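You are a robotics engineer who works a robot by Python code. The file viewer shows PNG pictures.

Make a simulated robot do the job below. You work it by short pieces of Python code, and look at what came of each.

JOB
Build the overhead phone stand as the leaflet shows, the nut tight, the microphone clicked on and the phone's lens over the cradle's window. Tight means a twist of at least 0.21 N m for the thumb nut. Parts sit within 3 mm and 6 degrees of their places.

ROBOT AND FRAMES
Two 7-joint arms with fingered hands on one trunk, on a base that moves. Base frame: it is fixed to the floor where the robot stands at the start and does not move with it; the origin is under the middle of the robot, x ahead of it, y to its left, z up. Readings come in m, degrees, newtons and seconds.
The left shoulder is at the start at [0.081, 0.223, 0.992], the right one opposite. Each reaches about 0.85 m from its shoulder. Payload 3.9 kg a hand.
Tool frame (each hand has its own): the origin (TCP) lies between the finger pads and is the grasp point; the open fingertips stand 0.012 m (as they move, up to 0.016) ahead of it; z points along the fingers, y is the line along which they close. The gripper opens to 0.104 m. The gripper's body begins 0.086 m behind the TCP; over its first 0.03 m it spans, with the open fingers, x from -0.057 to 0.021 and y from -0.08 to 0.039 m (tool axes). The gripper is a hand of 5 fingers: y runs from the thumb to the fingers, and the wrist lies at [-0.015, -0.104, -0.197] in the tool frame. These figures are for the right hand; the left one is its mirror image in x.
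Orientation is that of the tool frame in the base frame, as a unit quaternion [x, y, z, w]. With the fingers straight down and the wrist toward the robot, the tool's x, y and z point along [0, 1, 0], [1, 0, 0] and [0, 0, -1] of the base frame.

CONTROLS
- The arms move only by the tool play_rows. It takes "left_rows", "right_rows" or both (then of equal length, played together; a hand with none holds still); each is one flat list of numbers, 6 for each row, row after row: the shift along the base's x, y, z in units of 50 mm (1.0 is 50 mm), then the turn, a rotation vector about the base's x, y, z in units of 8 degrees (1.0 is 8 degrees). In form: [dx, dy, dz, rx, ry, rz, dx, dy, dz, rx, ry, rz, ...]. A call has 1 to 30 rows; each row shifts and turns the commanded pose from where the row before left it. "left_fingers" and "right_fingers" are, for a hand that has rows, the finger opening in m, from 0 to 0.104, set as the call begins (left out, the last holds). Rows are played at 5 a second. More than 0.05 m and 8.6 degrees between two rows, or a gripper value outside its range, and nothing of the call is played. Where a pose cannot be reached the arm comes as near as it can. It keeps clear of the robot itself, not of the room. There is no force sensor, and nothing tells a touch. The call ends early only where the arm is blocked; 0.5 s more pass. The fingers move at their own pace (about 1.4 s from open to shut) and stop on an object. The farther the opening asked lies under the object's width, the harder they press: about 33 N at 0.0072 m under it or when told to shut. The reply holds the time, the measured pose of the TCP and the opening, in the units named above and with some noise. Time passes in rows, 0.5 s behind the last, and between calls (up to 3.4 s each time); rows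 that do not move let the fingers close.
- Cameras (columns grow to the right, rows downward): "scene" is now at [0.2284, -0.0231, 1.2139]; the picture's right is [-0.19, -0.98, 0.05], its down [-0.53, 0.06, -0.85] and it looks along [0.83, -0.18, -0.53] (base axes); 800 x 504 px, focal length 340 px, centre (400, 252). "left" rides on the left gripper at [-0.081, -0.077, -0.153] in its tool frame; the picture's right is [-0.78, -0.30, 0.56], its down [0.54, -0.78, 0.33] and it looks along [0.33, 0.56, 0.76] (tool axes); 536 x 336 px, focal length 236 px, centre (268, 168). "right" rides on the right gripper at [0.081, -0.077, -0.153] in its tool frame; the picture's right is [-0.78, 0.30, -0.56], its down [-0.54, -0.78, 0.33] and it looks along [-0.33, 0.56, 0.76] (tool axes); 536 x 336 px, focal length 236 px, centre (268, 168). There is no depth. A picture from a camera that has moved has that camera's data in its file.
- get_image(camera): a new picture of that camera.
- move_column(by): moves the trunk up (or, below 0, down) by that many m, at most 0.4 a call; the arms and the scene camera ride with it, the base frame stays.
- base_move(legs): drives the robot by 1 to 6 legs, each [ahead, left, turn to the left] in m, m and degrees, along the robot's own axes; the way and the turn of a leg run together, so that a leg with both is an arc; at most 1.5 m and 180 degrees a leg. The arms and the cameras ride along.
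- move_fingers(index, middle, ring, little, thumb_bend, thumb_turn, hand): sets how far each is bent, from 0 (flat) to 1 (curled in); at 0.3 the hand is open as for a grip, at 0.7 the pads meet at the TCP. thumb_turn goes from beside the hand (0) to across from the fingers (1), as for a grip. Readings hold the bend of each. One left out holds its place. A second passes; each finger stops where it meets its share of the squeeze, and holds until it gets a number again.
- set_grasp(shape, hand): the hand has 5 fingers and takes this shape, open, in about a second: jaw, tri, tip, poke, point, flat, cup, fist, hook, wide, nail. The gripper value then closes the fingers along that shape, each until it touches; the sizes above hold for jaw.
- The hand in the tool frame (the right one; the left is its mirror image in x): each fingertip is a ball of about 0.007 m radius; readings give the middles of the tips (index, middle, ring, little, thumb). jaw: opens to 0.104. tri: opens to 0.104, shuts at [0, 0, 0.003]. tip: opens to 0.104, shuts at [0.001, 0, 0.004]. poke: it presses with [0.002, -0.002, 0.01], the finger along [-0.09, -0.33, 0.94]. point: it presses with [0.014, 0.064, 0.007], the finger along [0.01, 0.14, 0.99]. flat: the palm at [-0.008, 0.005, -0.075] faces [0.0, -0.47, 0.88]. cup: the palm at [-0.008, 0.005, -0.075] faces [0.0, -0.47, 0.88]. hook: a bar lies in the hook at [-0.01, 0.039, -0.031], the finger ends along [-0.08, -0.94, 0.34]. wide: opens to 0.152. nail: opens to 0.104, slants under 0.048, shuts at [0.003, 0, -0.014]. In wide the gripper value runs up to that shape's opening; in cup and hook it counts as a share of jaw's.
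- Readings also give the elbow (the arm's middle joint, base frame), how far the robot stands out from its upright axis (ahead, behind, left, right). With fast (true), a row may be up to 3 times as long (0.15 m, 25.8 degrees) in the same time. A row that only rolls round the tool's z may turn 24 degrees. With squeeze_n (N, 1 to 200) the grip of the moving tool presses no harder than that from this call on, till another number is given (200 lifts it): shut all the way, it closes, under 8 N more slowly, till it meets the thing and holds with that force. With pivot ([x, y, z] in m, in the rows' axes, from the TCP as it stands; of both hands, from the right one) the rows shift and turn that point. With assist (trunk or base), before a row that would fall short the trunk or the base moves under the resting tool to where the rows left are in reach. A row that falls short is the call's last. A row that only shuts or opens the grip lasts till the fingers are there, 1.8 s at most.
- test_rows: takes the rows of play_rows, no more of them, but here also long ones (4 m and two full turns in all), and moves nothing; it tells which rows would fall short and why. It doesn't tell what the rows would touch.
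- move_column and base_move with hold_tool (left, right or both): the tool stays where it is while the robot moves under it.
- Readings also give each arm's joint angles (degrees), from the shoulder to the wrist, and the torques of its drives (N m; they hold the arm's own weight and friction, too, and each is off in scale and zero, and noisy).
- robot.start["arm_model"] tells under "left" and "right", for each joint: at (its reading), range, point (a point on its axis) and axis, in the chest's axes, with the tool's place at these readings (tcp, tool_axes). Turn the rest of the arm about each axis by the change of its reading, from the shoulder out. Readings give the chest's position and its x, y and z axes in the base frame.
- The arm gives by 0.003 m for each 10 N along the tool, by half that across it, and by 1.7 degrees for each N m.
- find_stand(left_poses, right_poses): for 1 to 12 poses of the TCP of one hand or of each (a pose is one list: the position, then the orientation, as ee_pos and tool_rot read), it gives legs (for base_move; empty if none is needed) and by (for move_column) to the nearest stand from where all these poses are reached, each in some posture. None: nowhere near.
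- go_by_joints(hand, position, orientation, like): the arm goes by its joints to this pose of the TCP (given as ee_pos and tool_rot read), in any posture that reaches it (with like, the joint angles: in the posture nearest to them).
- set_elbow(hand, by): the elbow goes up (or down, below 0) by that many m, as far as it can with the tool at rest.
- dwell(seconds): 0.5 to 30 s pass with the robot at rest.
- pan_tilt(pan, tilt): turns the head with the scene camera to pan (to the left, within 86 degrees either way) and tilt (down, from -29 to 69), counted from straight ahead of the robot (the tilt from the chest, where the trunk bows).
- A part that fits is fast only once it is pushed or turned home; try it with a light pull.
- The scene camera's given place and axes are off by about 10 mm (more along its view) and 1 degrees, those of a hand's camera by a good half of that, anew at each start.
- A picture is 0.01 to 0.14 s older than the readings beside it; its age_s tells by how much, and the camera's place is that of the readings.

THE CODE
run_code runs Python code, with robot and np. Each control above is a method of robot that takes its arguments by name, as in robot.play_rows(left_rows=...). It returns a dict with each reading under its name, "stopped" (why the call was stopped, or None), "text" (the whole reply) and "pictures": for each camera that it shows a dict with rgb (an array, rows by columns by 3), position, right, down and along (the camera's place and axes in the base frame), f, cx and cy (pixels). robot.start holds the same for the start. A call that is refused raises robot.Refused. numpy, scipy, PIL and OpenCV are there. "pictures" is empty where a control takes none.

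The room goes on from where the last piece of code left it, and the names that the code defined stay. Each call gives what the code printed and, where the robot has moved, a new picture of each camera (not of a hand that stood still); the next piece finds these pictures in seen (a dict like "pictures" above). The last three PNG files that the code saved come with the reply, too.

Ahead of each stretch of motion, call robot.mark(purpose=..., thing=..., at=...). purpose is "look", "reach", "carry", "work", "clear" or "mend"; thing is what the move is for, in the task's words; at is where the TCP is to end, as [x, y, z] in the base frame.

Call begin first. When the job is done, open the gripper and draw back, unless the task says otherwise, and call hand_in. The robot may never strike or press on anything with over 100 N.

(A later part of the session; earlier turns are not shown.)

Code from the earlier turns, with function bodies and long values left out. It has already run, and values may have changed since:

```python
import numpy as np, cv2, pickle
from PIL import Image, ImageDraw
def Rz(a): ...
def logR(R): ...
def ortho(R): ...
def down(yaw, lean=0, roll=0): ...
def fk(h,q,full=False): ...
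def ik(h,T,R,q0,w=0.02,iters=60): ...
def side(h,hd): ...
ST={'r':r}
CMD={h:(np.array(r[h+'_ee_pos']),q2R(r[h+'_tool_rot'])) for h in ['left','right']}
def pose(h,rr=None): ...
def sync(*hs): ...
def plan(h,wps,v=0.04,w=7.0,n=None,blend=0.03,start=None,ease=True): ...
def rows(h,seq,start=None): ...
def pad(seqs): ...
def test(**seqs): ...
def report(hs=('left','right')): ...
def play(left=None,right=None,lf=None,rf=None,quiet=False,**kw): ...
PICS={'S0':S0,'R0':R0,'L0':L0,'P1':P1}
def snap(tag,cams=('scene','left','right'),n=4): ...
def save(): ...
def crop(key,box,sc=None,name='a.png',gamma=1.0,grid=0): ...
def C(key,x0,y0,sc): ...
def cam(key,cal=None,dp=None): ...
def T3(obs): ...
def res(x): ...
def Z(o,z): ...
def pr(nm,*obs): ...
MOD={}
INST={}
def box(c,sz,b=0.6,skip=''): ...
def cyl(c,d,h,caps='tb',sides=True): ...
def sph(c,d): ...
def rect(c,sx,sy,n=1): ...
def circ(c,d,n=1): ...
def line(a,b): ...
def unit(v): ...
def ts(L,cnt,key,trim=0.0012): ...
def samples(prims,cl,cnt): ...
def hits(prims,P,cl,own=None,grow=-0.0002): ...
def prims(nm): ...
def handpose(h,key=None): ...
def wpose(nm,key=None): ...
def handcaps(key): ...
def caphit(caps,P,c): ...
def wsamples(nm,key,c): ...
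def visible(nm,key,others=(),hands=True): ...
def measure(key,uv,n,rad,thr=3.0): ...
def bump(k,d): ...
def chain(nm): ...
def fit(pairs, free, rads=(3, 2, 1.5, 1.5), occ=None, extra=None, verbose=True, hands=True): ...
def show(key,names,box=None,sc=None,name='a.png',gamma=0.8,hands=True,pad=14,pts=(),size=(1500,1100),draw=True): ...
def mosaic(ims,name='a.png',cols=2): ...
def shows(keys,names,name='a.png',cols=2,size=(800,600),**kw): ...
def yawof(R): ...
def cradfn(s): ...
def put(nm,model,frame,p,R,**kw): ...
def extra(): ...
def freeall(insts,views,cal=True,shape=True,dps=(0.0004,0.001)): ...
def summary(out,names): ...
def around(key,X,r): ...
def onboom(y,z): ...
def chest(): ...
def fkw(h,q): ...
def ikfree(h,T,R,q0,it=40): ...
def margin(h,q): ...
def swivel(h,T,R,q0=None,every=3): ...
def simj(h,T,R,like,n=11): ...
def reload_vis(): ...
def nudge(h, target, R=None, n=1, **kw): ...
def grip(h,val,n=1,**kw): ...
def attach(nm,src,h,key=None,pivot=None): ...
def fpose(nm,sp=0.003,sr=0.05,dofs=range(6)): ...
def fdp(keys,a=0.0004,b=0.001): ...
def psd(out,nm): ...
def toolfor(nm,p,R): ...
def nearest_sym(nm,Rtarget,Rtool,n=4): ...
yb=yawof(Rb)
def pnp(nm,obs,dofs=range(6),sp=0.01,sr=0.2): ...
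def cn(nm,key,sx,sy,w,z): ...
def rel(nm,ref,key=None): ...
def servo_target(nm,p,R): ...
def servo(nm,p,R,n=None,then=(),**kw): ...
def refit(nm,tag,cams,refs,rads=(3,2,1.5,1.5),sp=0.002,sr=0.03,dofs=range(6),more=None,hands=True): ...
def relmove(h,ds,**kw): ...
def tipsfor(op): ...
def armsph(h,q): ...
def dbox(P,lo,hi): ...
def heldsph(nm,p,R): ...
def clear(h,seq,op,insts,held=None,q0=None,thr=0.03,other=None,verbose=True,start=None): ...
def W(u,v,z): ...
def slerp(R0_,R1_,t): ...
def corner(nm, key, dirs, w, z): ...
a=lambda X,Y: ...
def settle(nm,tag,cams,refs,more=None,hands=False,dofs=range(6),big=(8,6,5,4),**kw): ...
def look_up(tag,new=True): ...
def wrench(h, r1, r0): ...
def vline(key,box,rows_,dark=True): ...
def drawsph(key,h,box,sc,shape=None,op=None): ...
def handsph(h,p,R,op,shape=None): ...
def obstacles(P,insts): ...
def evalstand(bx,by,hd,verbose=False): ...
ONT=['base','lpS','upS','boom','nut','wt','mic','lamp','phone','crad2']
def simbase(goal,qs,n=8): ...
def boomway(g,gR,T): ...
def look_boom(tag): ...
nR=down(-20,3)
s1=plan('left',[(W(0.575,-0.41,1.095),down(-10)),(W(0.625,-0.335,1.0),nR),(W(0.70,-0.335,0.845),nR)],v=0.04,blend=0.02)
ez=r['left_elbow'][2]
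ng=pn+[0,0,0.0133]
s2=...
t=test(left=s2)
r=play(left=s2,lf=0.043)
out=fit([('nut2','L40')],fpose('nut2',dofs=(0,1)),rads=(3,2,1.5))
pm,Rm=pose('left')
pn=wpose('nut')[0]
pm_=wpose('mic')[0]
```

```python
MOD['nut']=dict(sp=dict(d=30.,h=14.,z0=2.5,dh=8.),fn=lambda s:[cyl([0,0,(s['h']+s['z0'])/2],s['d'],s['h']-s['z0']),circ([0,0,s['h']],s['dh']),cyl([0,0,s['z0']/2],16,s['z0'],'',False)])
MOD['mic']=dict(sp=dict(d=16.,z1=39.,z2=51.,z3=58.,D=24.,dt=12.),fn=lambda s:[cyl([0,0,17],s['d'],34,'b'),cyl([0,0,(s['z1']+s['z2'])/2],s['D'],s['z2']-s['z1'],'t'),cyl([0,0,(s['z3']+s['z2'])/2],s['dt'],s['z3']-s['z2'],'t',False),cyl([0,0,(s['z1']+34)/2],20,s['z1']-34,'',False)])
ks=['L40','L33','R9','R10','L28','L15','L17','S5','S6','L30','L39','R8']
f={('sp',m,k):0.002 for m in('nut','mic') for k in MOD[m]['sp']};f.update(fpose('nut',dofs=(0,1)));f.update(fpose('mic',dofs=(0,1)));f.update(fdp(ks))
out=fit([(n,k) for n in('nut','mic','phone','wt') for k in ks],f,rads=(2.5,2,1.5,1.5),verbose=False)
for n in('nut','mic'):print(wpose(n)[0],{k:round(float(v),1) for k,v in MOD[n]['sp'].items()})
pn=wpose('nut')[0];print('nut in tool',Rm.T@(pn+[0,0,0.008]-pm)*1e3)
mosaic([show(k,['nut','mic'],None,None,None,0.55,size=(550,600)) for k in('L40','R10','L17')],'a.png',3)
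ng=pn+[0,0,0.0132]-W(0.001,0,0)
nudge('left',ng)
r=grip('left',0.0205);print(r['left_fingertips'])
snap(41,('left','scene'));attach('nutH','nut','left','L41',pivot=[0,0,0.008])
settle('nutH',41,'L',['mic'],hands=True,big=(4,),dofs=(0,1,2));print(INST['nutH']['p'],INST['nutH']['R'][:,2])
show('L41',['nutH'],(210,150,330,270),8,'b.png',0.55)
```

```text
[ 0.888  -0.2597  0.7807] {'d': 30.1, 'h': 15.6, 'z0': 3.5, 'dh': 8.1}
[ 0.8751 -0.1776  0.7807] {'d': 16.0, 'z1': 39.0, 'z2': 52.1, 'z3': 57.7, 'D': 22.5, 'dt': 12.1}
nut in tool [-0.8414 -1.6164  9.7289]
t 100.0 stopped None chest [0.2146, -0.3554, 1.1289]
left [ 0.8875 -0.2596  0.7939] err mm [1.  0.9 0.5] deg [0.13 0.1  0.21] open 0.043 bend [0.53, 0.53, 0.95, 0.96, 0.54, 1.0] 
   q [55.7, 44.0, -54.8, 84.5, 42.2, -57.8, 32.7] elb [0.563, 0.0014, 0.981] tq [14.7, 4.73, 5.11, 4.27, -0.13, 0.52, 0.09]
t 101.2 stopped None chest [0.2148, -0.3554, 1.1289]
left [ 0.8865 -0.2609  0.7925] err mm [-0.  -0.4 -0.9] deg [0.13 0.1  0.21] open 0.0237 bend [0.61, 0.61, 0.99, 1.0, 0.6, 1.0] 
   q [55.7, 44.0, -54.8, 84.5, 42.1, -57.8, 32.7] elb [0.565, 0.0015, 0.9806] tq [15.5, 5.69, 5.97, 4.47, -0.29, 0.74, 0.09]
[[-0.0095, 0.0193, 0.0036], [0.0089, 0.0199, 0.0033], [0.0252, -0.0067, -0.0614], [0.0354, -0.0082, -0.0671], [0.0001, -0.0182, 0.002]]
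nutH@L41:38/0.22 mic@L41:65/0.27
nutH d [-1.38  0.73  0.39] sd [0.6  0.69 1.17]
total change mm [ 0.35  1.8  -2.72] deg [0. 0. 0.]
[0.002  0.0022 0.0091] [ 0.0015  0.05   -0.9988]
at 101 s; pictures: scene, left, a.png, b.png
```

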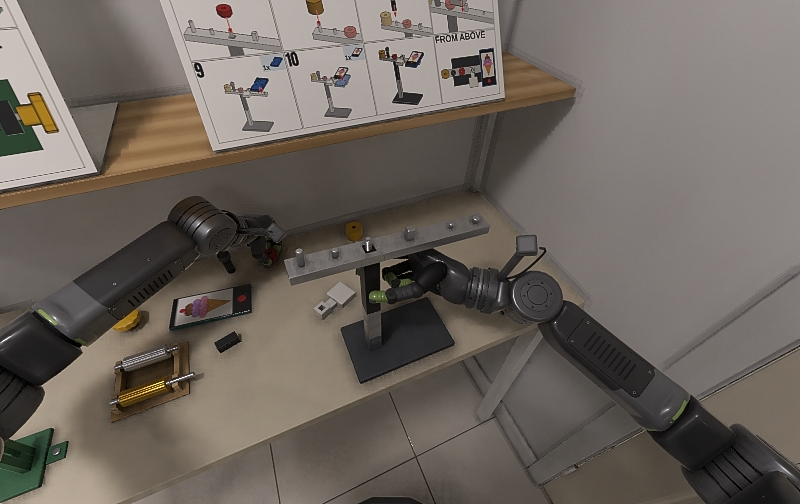

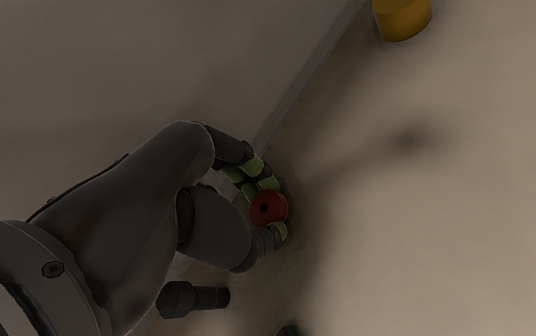

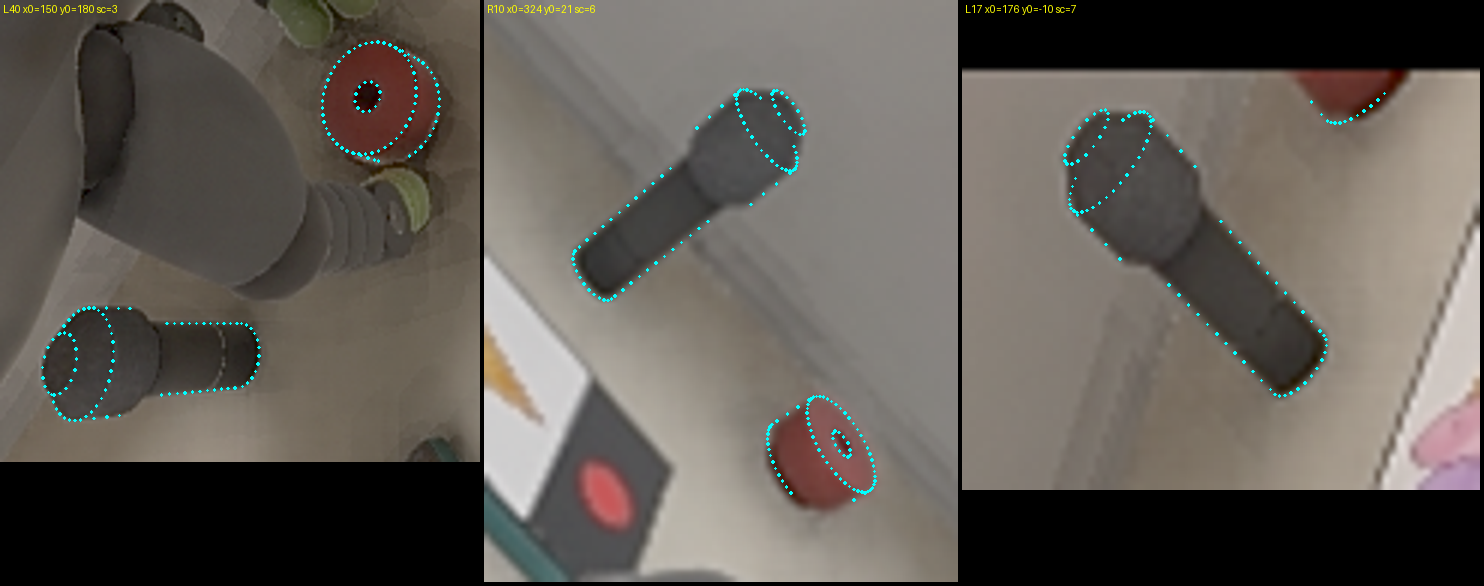

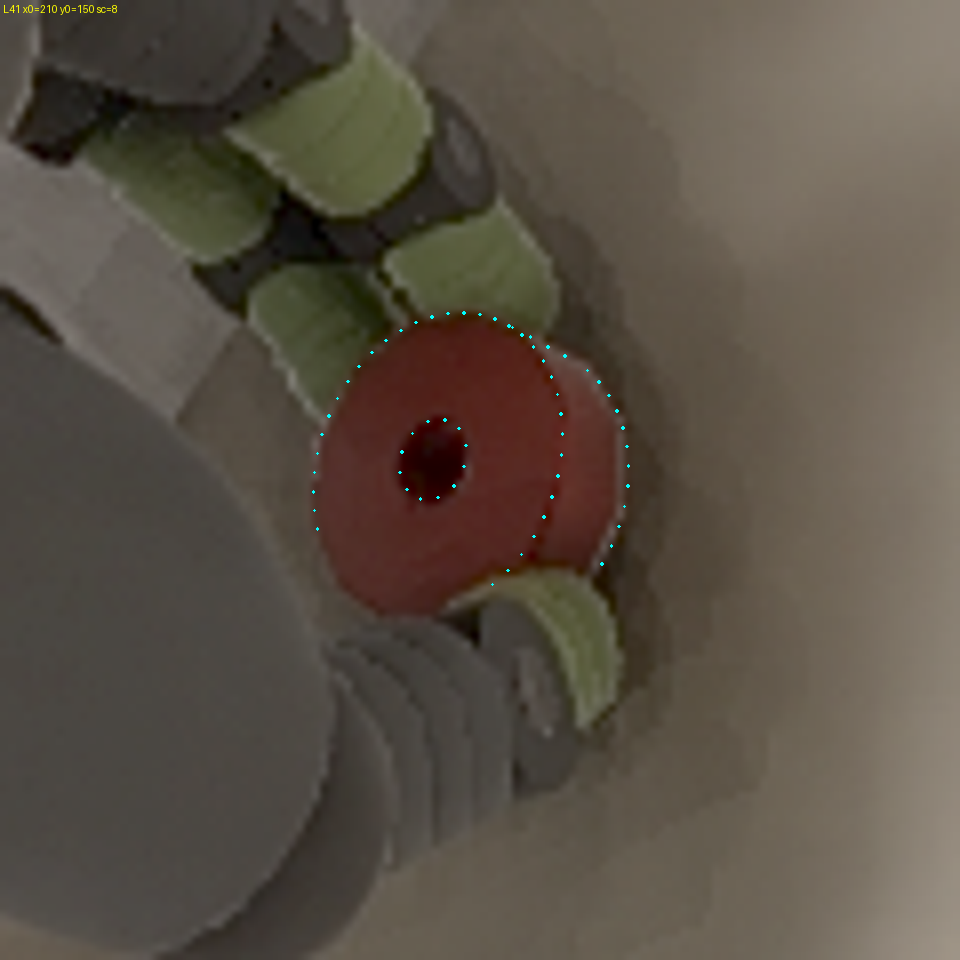

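```python
import inspect
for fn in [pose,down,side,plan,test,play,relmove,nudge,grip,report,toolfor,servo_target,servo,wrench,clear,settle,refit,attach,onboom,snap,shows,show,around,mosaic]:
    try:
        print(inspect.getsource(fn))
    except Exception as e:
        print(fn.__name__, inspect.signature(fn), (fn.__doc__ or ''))
print(ST['r'].keys())
```

```text
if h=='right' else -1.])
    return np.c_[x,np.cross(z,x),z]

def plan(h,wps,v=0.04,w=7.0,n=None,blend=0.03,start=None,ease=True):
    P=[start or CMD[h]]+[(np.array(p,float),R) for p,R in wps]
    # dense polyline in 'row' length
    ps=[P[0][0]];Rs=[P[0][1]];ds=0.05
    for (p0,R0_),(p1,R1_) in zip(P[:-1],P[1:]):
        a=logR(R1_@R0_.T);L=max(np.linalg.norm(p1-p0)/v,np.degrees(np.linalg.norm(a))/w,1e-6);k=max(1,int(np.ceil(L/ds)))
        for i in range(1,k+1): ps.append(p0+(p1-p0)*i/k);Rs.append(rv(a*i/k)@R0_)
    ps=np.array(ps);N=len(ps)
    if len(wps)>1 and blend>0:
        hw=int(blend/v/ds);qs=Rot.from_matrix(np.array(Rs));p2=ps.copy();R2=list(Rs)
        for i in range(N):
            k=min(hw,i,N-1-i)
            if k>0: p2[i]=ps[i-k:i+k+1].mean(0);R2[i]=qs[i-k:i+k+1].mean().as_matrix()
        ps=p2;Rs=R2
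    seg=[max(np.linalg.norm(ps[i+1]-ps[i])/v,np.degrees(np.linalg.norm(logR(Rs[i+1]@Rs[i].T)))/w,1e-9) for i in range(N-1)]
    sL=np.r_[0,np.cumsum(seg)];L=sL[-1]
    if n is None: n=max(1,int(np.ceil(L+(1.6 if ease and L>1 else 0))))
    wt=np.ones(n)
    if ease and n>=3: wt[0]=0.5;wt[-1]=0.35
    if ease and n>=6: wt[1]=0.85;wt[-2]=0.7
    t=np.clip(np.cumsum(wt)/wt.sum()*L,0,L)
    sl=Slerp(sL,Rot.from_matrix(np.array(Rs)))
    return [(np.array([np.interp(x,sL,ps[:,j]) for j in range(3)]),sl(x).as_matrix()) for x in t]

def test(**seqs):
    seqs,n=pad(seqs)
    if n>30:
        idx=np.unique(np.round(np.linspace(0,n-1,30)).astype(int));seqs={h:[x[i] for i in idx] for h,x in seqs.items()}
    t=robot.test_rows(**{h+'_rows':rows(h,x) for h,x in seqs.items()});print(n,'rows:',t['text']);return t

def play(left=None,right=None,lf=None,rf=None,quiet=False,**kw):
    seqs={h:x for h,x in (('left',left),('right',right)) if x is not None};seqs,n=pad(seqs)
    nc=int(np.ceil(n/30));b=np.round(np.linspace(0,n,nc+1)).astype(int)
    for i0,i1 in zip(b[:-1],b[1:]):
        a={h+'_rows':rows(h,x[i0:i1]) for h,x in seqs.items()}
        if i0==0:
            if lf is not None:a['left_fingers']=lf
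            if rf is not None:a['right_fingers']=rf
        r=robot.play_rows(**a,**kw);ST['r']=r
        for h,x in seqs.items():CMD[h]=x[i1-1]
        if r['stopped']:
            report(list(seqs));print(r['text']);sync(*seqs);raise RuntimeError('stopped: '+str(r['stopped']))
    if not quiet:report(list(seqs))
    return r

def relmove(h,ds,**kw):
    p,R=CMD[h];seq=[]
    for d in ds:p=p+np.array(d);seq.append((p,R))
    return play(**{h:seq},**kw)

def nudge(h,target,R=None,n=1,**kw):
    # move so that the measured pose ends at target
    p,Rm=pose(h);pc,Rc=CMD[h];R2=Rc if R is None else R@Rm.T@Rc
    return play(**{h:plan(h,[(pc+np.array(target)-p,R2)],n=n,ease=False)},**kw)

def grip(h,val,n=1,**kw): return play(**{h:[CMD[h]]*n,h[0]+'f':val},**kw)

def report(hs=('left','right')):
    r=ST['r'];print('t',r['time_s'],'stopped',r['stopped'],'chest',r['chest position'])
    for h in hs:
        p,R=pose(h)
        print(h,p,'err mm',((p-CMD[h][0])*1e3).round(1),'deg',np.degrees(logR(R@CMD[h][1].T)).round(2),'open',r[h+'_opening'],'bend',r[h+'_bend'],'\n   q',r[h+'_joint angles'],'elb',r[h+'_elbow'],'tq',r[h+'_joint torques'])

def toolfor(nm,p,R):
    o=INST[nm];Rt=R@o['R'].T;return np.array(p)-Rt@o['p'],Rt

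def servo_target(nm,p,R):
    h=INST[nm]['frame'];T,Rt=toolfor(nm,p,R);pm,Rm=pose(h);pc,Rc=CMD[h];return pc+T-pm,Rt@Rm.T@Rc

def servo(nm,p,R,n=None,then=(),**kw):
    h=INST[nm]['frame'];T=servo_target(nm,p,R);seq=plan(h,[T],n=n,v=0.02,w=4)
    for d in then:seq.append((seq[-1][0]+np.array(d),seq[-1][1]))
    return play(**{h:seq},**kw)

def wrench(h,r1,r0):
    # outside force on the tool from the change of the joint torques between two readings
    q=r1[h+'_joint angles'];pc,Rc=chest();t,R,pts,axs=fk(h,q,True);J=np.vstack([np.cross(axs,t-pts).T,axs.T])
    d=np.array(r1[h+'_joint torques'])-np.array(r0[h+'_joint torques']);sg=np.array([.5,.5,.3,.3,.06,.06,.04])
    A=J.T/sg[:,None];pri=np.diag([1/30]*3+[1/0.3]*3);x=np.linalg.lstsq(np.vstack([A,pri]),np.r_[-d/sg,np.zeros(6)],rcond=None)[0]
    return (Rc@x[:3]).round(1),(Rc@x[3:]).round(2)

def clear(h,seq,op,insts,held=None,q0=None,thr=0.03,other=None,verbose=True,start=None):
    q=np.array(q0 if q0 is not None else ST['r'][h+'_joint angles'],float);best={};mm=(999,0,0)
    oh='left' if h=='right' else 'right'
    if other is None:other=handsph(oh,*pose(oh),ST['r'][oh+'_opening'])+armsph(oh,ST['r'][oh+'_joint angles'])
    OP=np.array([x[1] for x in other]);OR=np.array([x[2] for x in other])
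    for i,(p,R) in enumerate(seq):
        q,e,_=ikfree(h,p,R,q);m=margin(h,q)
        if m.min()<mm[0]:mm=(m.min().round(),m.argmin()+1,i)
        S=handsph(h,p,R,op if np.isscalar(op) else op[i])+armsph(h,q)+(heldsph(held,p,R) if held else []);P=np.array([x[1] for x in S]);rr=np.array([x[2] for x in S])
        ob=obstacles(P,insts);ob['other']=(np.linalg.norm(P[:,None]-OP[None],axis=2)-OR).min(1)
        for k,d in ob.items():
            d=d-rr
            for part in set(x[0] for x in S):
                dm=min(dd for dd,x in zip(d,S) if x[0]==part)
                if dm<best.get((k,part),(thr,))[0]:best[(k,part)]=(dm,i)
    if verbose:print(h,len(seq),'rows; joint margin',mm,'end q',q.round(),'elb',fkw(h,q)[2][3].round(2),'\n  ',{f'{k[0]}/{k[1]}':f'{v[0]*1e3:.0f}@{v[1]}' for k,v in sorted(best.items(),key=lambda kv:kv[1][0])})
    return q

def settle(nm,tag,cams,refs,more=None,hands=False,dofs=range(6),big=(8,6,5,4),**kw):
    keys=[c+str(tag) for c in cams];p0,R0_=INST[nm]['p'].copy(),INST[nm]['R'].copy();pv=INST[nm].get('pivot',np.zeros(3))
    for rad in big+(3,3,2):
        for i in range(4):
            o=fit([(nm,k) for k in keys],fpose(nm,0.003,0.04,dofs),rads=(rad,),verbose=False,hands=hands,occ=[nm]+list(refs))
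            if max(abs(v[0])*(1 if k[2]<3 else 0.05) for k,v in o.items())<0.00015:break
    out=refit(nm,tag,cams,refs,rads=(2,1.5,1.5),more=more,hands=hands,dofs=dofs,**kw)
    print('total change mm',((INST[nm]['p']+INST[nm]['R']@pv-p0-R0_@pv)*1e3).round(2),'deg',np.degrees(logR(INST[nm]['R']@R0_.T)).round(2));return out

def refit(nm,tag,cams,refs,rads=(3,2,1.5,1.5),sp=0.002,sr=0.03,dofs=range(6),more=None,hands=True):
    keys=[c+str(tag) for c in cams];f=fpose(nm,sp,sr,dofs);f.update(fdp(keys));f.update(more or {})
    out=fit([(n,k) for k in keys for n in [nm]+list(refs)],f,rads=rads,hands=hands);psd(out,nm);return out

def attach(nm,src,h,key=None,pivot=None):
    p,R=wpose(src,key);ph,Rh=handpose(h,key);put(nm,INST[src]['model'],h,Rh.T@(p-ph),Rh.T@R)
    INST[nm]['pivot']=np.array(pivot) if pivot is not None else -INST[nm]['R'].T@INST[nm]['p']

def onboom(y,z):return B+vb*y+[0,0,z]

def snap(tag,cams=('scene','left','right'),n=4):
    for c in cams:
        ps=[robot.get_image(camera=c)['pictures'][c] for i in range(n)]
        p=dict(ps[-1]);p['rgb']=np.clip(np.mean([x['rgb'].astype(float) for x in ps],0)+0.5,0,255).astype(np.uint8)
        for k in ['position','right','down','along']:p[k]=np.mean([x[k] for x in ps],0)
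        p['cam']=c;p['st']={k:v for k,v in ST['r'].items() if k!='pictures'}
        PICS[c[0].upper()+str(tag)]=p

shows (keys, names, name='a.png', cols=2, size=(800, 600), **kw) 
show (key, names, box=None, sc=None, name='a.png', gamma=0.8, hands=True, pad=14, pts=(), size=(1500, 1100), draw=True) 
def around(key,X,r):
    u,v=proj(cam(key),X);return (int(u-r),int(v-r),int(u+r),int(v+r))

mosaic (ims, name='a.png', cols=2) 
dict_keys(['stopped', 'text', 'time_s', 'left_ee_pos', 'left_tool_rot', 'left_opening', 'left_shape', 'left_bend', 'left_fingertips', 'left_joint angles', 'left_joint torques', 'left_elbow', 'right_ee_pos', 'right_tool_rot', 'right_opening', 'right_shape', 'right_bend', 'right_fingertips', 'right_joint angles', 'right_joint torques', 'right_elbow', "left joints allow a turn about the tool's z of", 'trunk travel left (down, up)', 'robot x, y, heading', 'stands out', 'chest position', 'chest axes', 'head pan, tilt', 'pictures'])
at 101 s; pictures: none, as the robot has not moved
```

```python
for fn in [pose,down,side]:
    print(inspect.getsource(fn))
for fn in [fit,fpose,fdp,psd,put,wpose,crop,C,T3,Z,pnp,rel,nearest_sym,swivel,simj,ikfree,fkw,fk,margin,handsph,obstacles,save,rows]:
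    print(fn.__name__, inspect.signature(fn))
print(ST['r']['text'])
print({k:(v['model'],v['frame']) for k,v in INST.items()})
snap(42)
ims=[Image.fromarray(PICS[k]['rgb']) for k in ['S42','L42','R42']]
ims[0].resize((1600,1008),Image.LANCZOS).save('a.png');ims[1].resize((1340,840),Image.LANCZOS).save('b.png');ims[2].resize((1340,840),Image.LANCZOS).save('c.png')
```

```text
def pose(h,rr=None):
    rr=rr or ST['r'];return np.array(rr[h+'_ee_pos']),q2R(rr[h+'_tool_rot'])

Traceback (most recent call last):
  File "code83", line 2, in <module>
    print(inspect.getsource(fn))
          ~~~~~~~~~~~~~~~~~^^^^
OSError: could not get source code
at 101 s; pictures: none, as the robot has not moved
```

```python
print(ST['r']['text'])
print({k:(v['model'],v['frame']) for k,v in INST.items()})
snap(42)
ims=[Image.fromarray(PICS[k]['rgb']) for k in ['S42','L42','R42']]
ims[0].resize((1600,1008),Image.LANCZOS).save('a.png');ims[1].resize((1340,840),Image.LANCZOS).save('b.png');ims[2].resize((1340,840),Image.LANCZOS).save('c.png')
```

```text
time_s: 101.2
left_ee_pos: [0.8865, -0.2609, 0.7925]
left_tool_rot: [0.818, 0.575, 0.015, 0.02]
left_opening: 0.0237
left_shape: tri
left_bend: [0.61, 0.61, 0.99, 1.0, 0.6, 1.0]
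left_fingertips: [[-0.0095, 0.0193, 0.0036], [0.0089, 0.0199, 0.0033], [0.0252, -0.0067, -0.0614], [0.0354, -0.0082, -0.0671], [0.0001, -0.0182, 0.002]]
left_joint angles: [55.7, 44.0, -54.8, 84.5, 42.1, -57.8, 32.7]
left_joint torques: [15.5, 5.69, 5.97, 4.47, -0.29, 0.74, 0.09]
left_elbow: [0.565, 0.0015, 0.9806]
right_ee_pos: [0.6268, -0.4341, 0.9715]
right_tool_rot: [0.462, 0.537, 0.463, -0.533]
right_opening: 0.0384
right_shape: tri
right_bend: [0.55, 0.54, 0.95, 0.96, 0.56, 1.0]
right_fingertips: [[0.0089, 0.027, 0.0043], [-0.0087, 0.0273, 0.0035], [-0.0247, -0.0074, -0.0549], [-0.036, -0.0082, -0.0617], [0.0, -0.0274, 0.0032]]
right_joint angles: [36.2, 35.5, -45.4, 108.7, 113.8, -30.8, 27.1]
right_joint torques: [11.62, 3.12, 4.87, 5.26, 0.48, 0.41, -0.2]
right_elbow: [0.2931, -0.7961, 0.8977]
left joints allow a turn about the tool's z of: [90.0, -120.0]
trunk travel left (down, up): [-0.244, 0.147]
robot x, y, heading: [0.2231, -0.3591, -15.7]
stands out: [0.673, 0.396, 0.518, 0.479]
chest position: [0.2148, -0.3554, 1.1289]
chest axes: [[0.9596, -0.2696, -0.0804], [0.2705, 0.9627, -0.0005], [0.0776, -0.0212, 0.9968]]
head pan, tilt: [0.1, 42.0]
{'base': ('base', 'table'), 'lp': ('lp', 'table'), 'up': ('up', 'table'), 'boom': ('boom', 'table'), 'nut': ('nut', 'table'), 'wt': ('wt', 'table'), 'mic': ('mic', 'table'), 'lamp': ('lamp', 'table'), 'phone': ('phone', 'table'), 'crad': ('crad', 'table'), 'front': ('front', 'table'), 'green': ('green', 'table'), 'lpH': ('lp', 'right'), 'shelf': ('shelf', 'world'), 'lpS': ('lp', 'base'), 'upH': ('up', 'left'), 'up2': ('up', 'table'), 'crad2': ('crad', 'table'), 'upS': ('up', 'lpS'), 'boomH': ('boom', 'left'), 'boomS': ('boom', 'upS'), 'nut2': ('nut', 'table'), 'nutH': ('nut', 'left')}
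at 101 s; pictures: a.png, b.png, c.png
```

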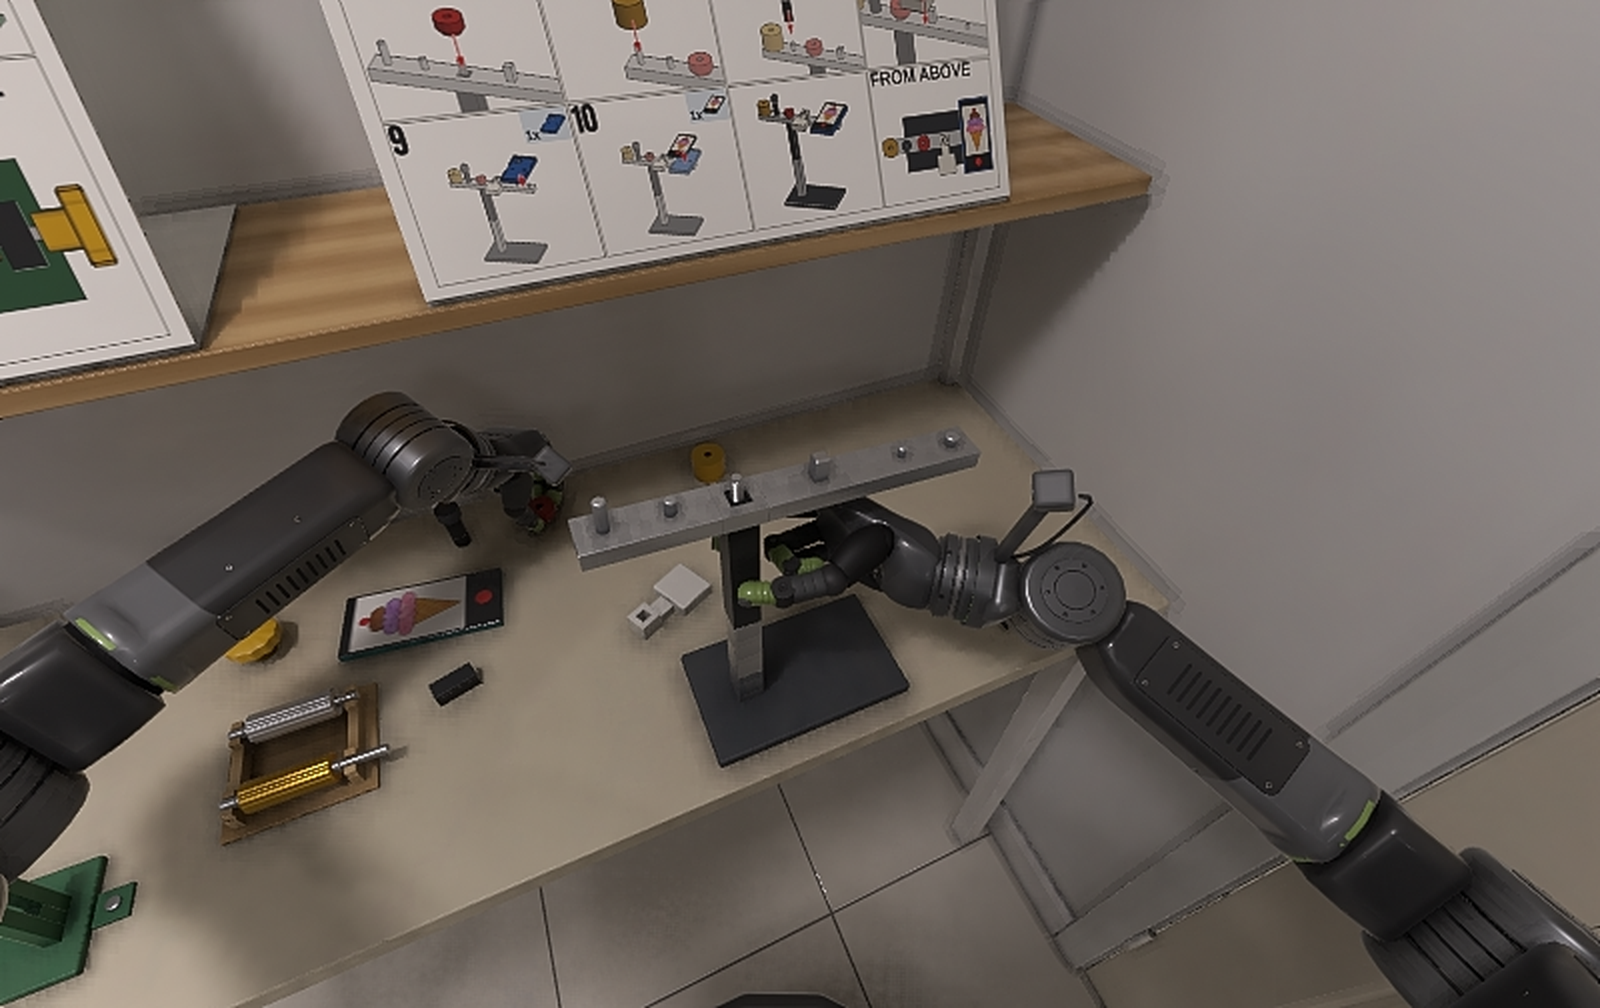

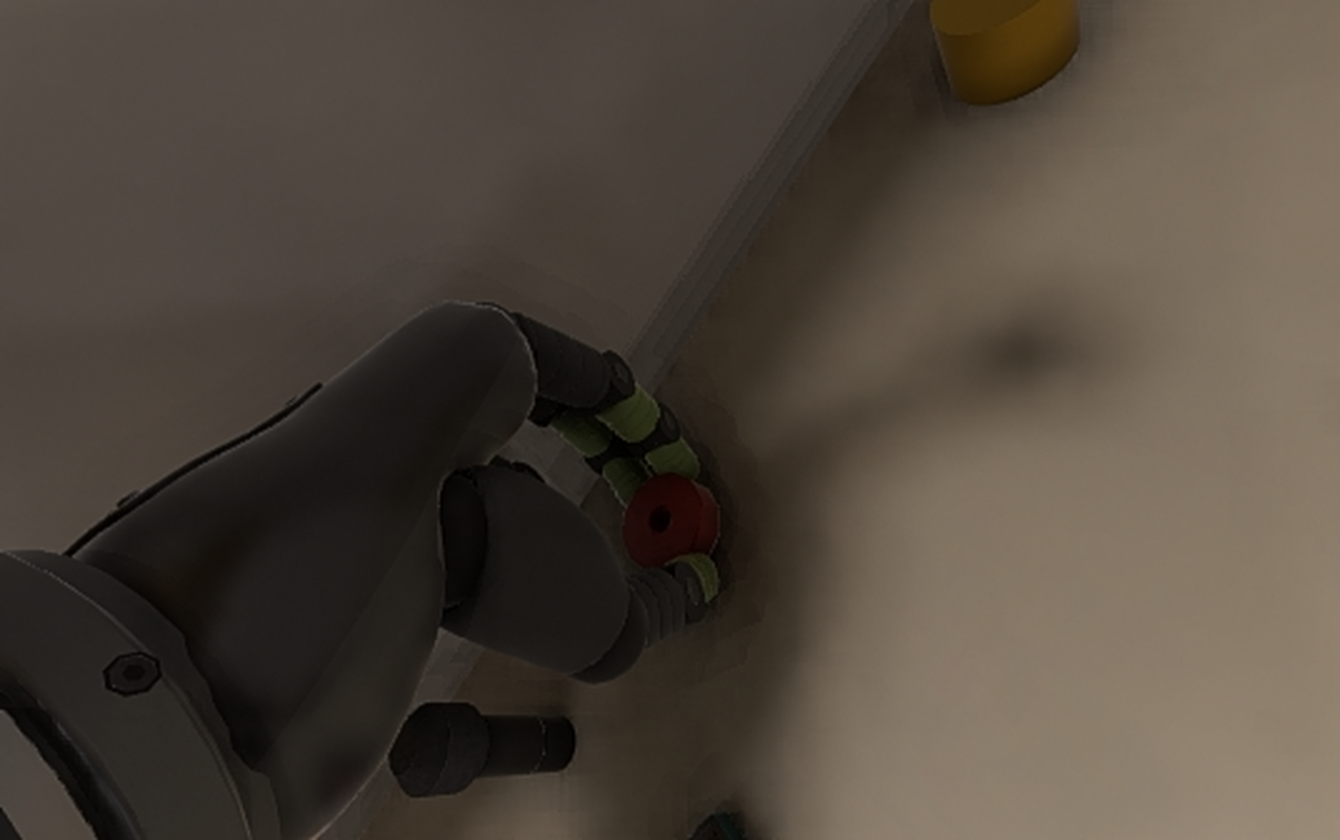

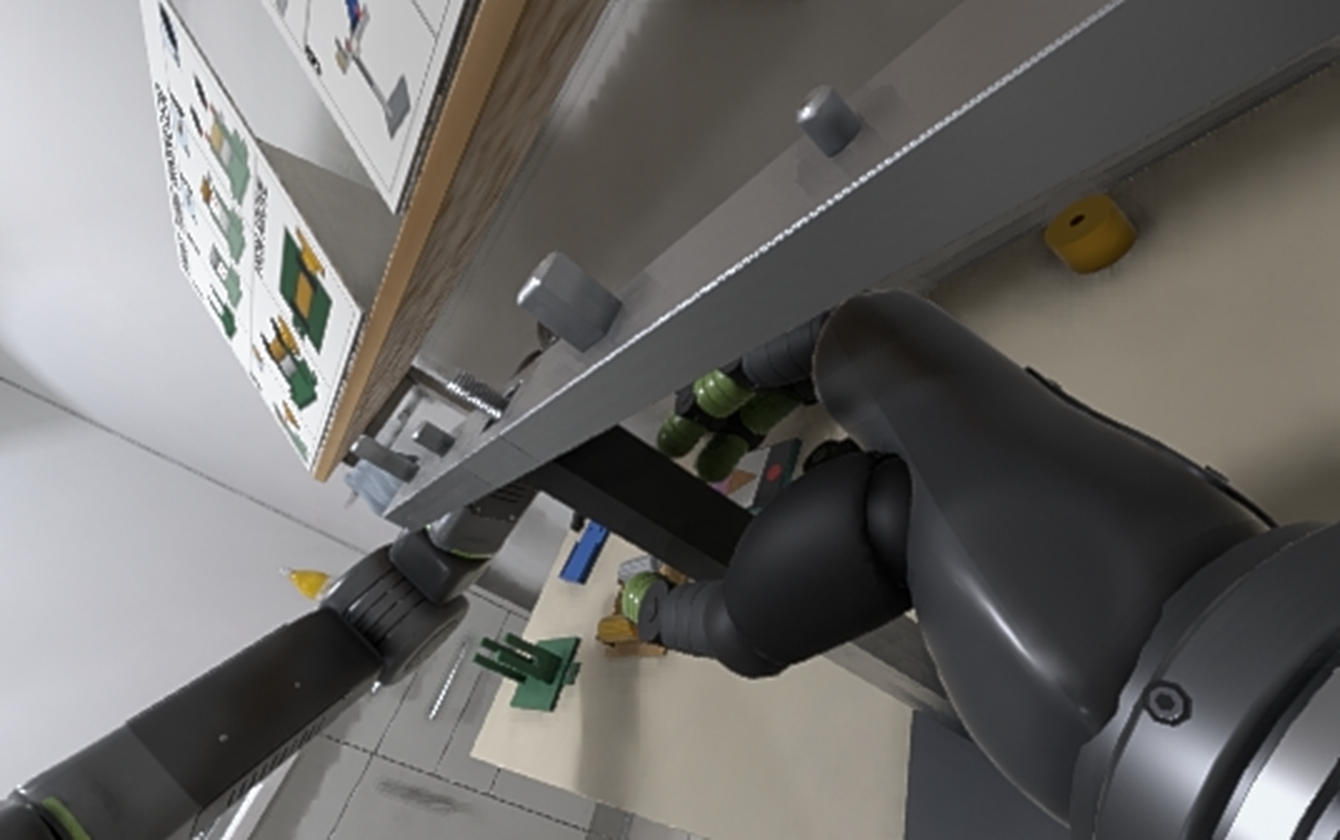

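```python
print(INST['upS'],INST['boomS'],INST['lpS'],INST['base'],INST['nutH'])
print(MOD['nut'] if not callable(MOD['nut']) else 'callable')
print(MOD['up'])
print(wpose('upS'),wpose('boomS'))
show('R42',['upS','boomS','lpS'],box=(120,40,380,260),name='a.png')
show('S42',['upS','boomS','lpS','base'],box=(270,200,500,390),name='b.png')
```

```text
{'model': 'up', 'frame': 'lpS', 'p': array([0.0001, 0.0001, 0.1145]), 'R': array([[ 1.    ,  0.0001, -0.002 ],
       [-0.0001,  1.    ,  0.0014],
       [ 0.002 , -0.0014,  1.    ]])} {'model': 'boom', 'frame': 'upS', 'p': array([-0.0001, -0.0016,  0.1156]), 'R': array([[ 0.9999, -0.0103, -0.0092],
       [ 0.0096,  0.9971, -0.0761],
       [ 0.0099,  0.076 ,  0.9971]]), 'pivot': array([0.   , 0.   , 0.005])} {'model': 'lp', 'frame': 'base', 'p': array([-0.    , -0.    ,  0.0139]), 'R': array([[ 1.    , -0.001 , -0.0007],
       [ 0.001 ,  1.    , -0.0004],
       [ 0.0007,  0.0004,  1.    ]])} {'model': 'base', 'frame': 'table', 'p': array([ 0.6264, -0.4322,  0.    ]), 'R': array([[ 0.989, -0.148,  0.   ],
       [ 0.148,  0.989,  0.   ],
       [ 0.   ,  0.   ,  1.   ]])} {'model': 'nut', 'frame': 'left', 'p': array([0.002 , 0.0022, 0.0091]), 'R': array([[ 0.3385,  0.9409,  0.0015],
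       [ 0.9397, -0.3382,  0.05  ],
       [ 0.0475, -0.0155, -0.9988]]), 'pivot': array([0.   , 0.   , 0.008])}
{'sp': {'d': np.float64(30.132836901630714), 'h': np.float64(15.643109380683962), 'z0': np.float64(3.4602735431582574), 'dh': np.float64(8.063951037173979)}, 'fn': <function <lambda> at 0x7fa04e1a4220>, 'cnt': {(0, 0): 4, (0, 1): 47, (1, 1): 12, (2, 1): 25}}
{'sp': {'w': np.float64(21.839818250688605), 'L': np.float64(114.95645436860028), 's': np.float64(14.071405314854912), 'sh': np.float64(12.768891944704704), 'd': np.float64(7.111137993748718), 'dh': np.float64(18.548166871452928)}, 'fn': <function <lambda> at 0x7fa04e1cb100>, 'cnt': {(0, 0): 8, (0, 1): 8, (0, 2): 40, (1, 0): 5, (1, 1): 5, (1, 2): 4, (2, 0): 8, (2, 1): 10}}
(array([ 0.6264, -0.4322,  0.9091]), array([[ 0.9889, -0.1489, -0.0028],
       [ 0.1489,  0.9889,  0.0005],
       [ 0.0027, -0.001 ,  1.    ]])) (array([ 0.6262, -0.4337,  1.0247]), array([[ 0.9873, -0.1589, -0.0006],
       [ 0.1584,  0.9844, -0.076 ],
       [ 0.0127,  0.075 ,  0.9971]]))
at 101 s; pictures: a.png, b.png
```

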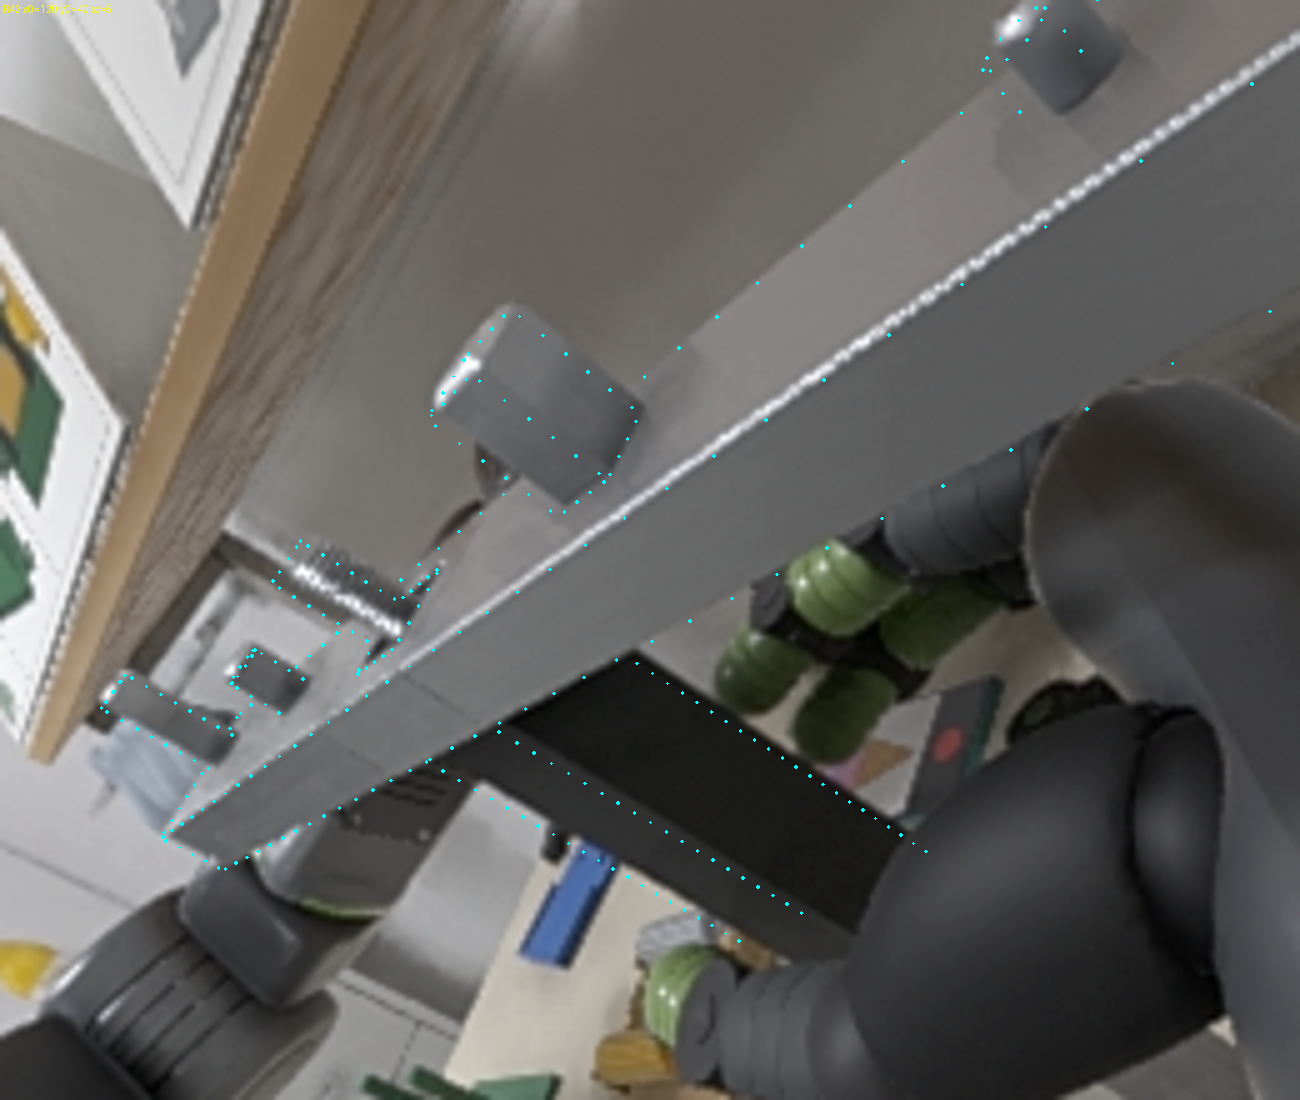

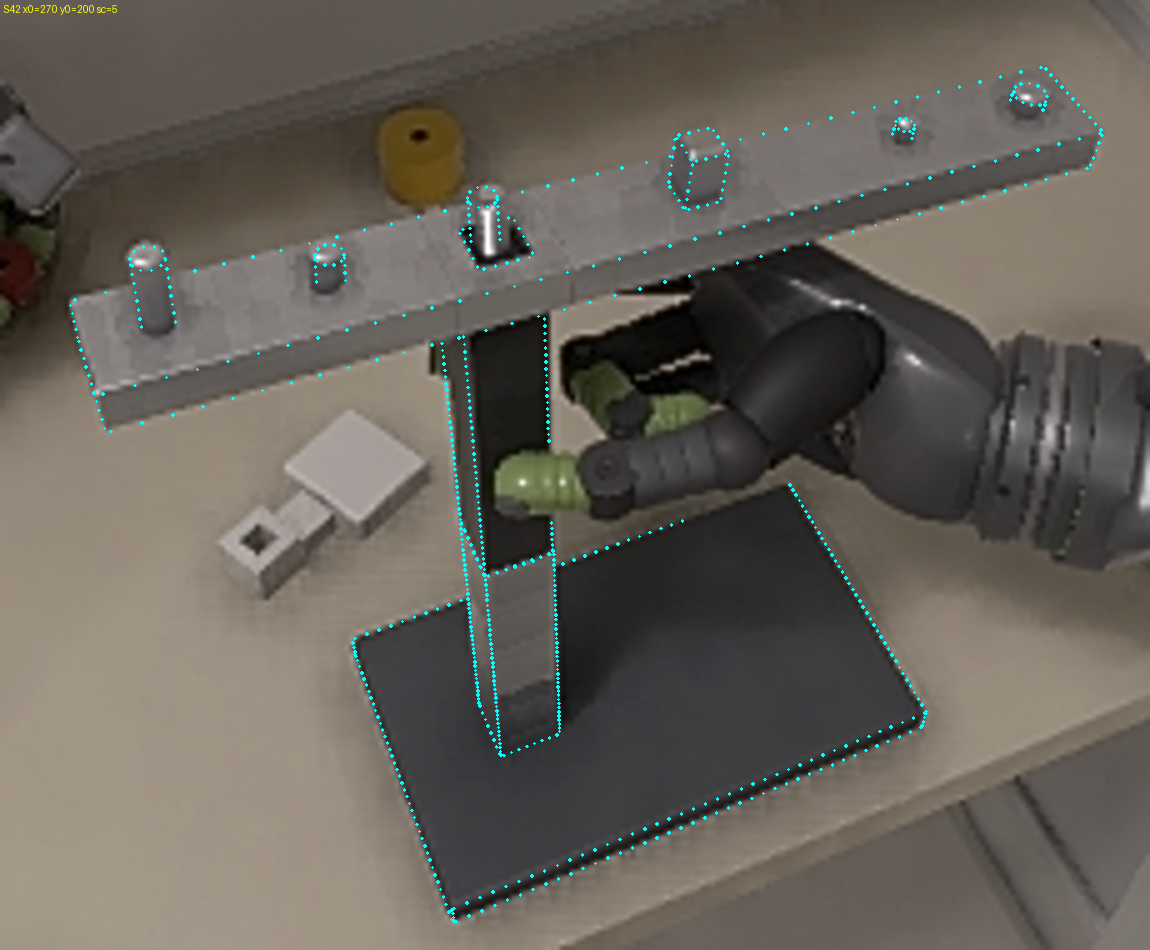

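```python
keys=['S42','R42']
f=fpose('upS',0.001,0.01);f.update(fpose('boomS',0.002,0.02));f.update(fpose('lpS',0.0005,0.008,dofs=[3,4]));f.update(fdp(keys))
out=fit([(n,k) for k in keys for n in ['base','lpS','upS','boomS']],f,rads=(3,2,2,1.5,1.5))
for n in ['lpS','upS','boomS']:
    psd(out,n);p,R=wpose(n);print(n,p,np.degrees(logR(R@Rz(yb).T)) if 'Rz' in globals() else R)
pu,Ru=wpose('upS');sp=MOD['up']['sp'];tip=pu+Ru@[0,0,(sp['L']+sp['sh']+sp['dh'])*1e-3];print('tip',tip)
show('R42',['upS','boomS','lpS'],box=(120,90,300,230),name='a.png')
show('S42',['upS','boomS','lpS','base'],box=(320,210,430,360),name='b.png')
```

```text
base@S42:139/0.09 lpS@S42:44/0.27 upS@S42:71/0.22 boomS@S42:187/0.17 base@R42:19/0.19 lpS@R42:26/0.23 upS@R42:64/0.15 boomS@R42:153/0.24
lpS d [0.46 0.3 ] sd [0.18 0.19]
lpS [ 0.6264 -0.4322  0.7946] [ 0.4358  0.3252 -0.0428]
upS d [-0.26  0.23 -0.91  0.25 -0.28 -0.05] sd [0.41 0.4  0.4  0.26 0.26 0.41]
upS [ 0.6268 -0.4328  0.9082] [ 0.6704 -0.0392 -0.1036]
boomS d [-0.15  1.66  1.12 -0.8   0.03 -0.02] sd [0.23 0.28 0.36 0.2  0.32 0.42]
boomS [ 0.6265 -0.4342  1.0249] [ 4.265  -0.025   0.4473]
tip [ 0.6267 -0.4345  1.0545]
at 101 s; pictures: a.png, b.png
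```

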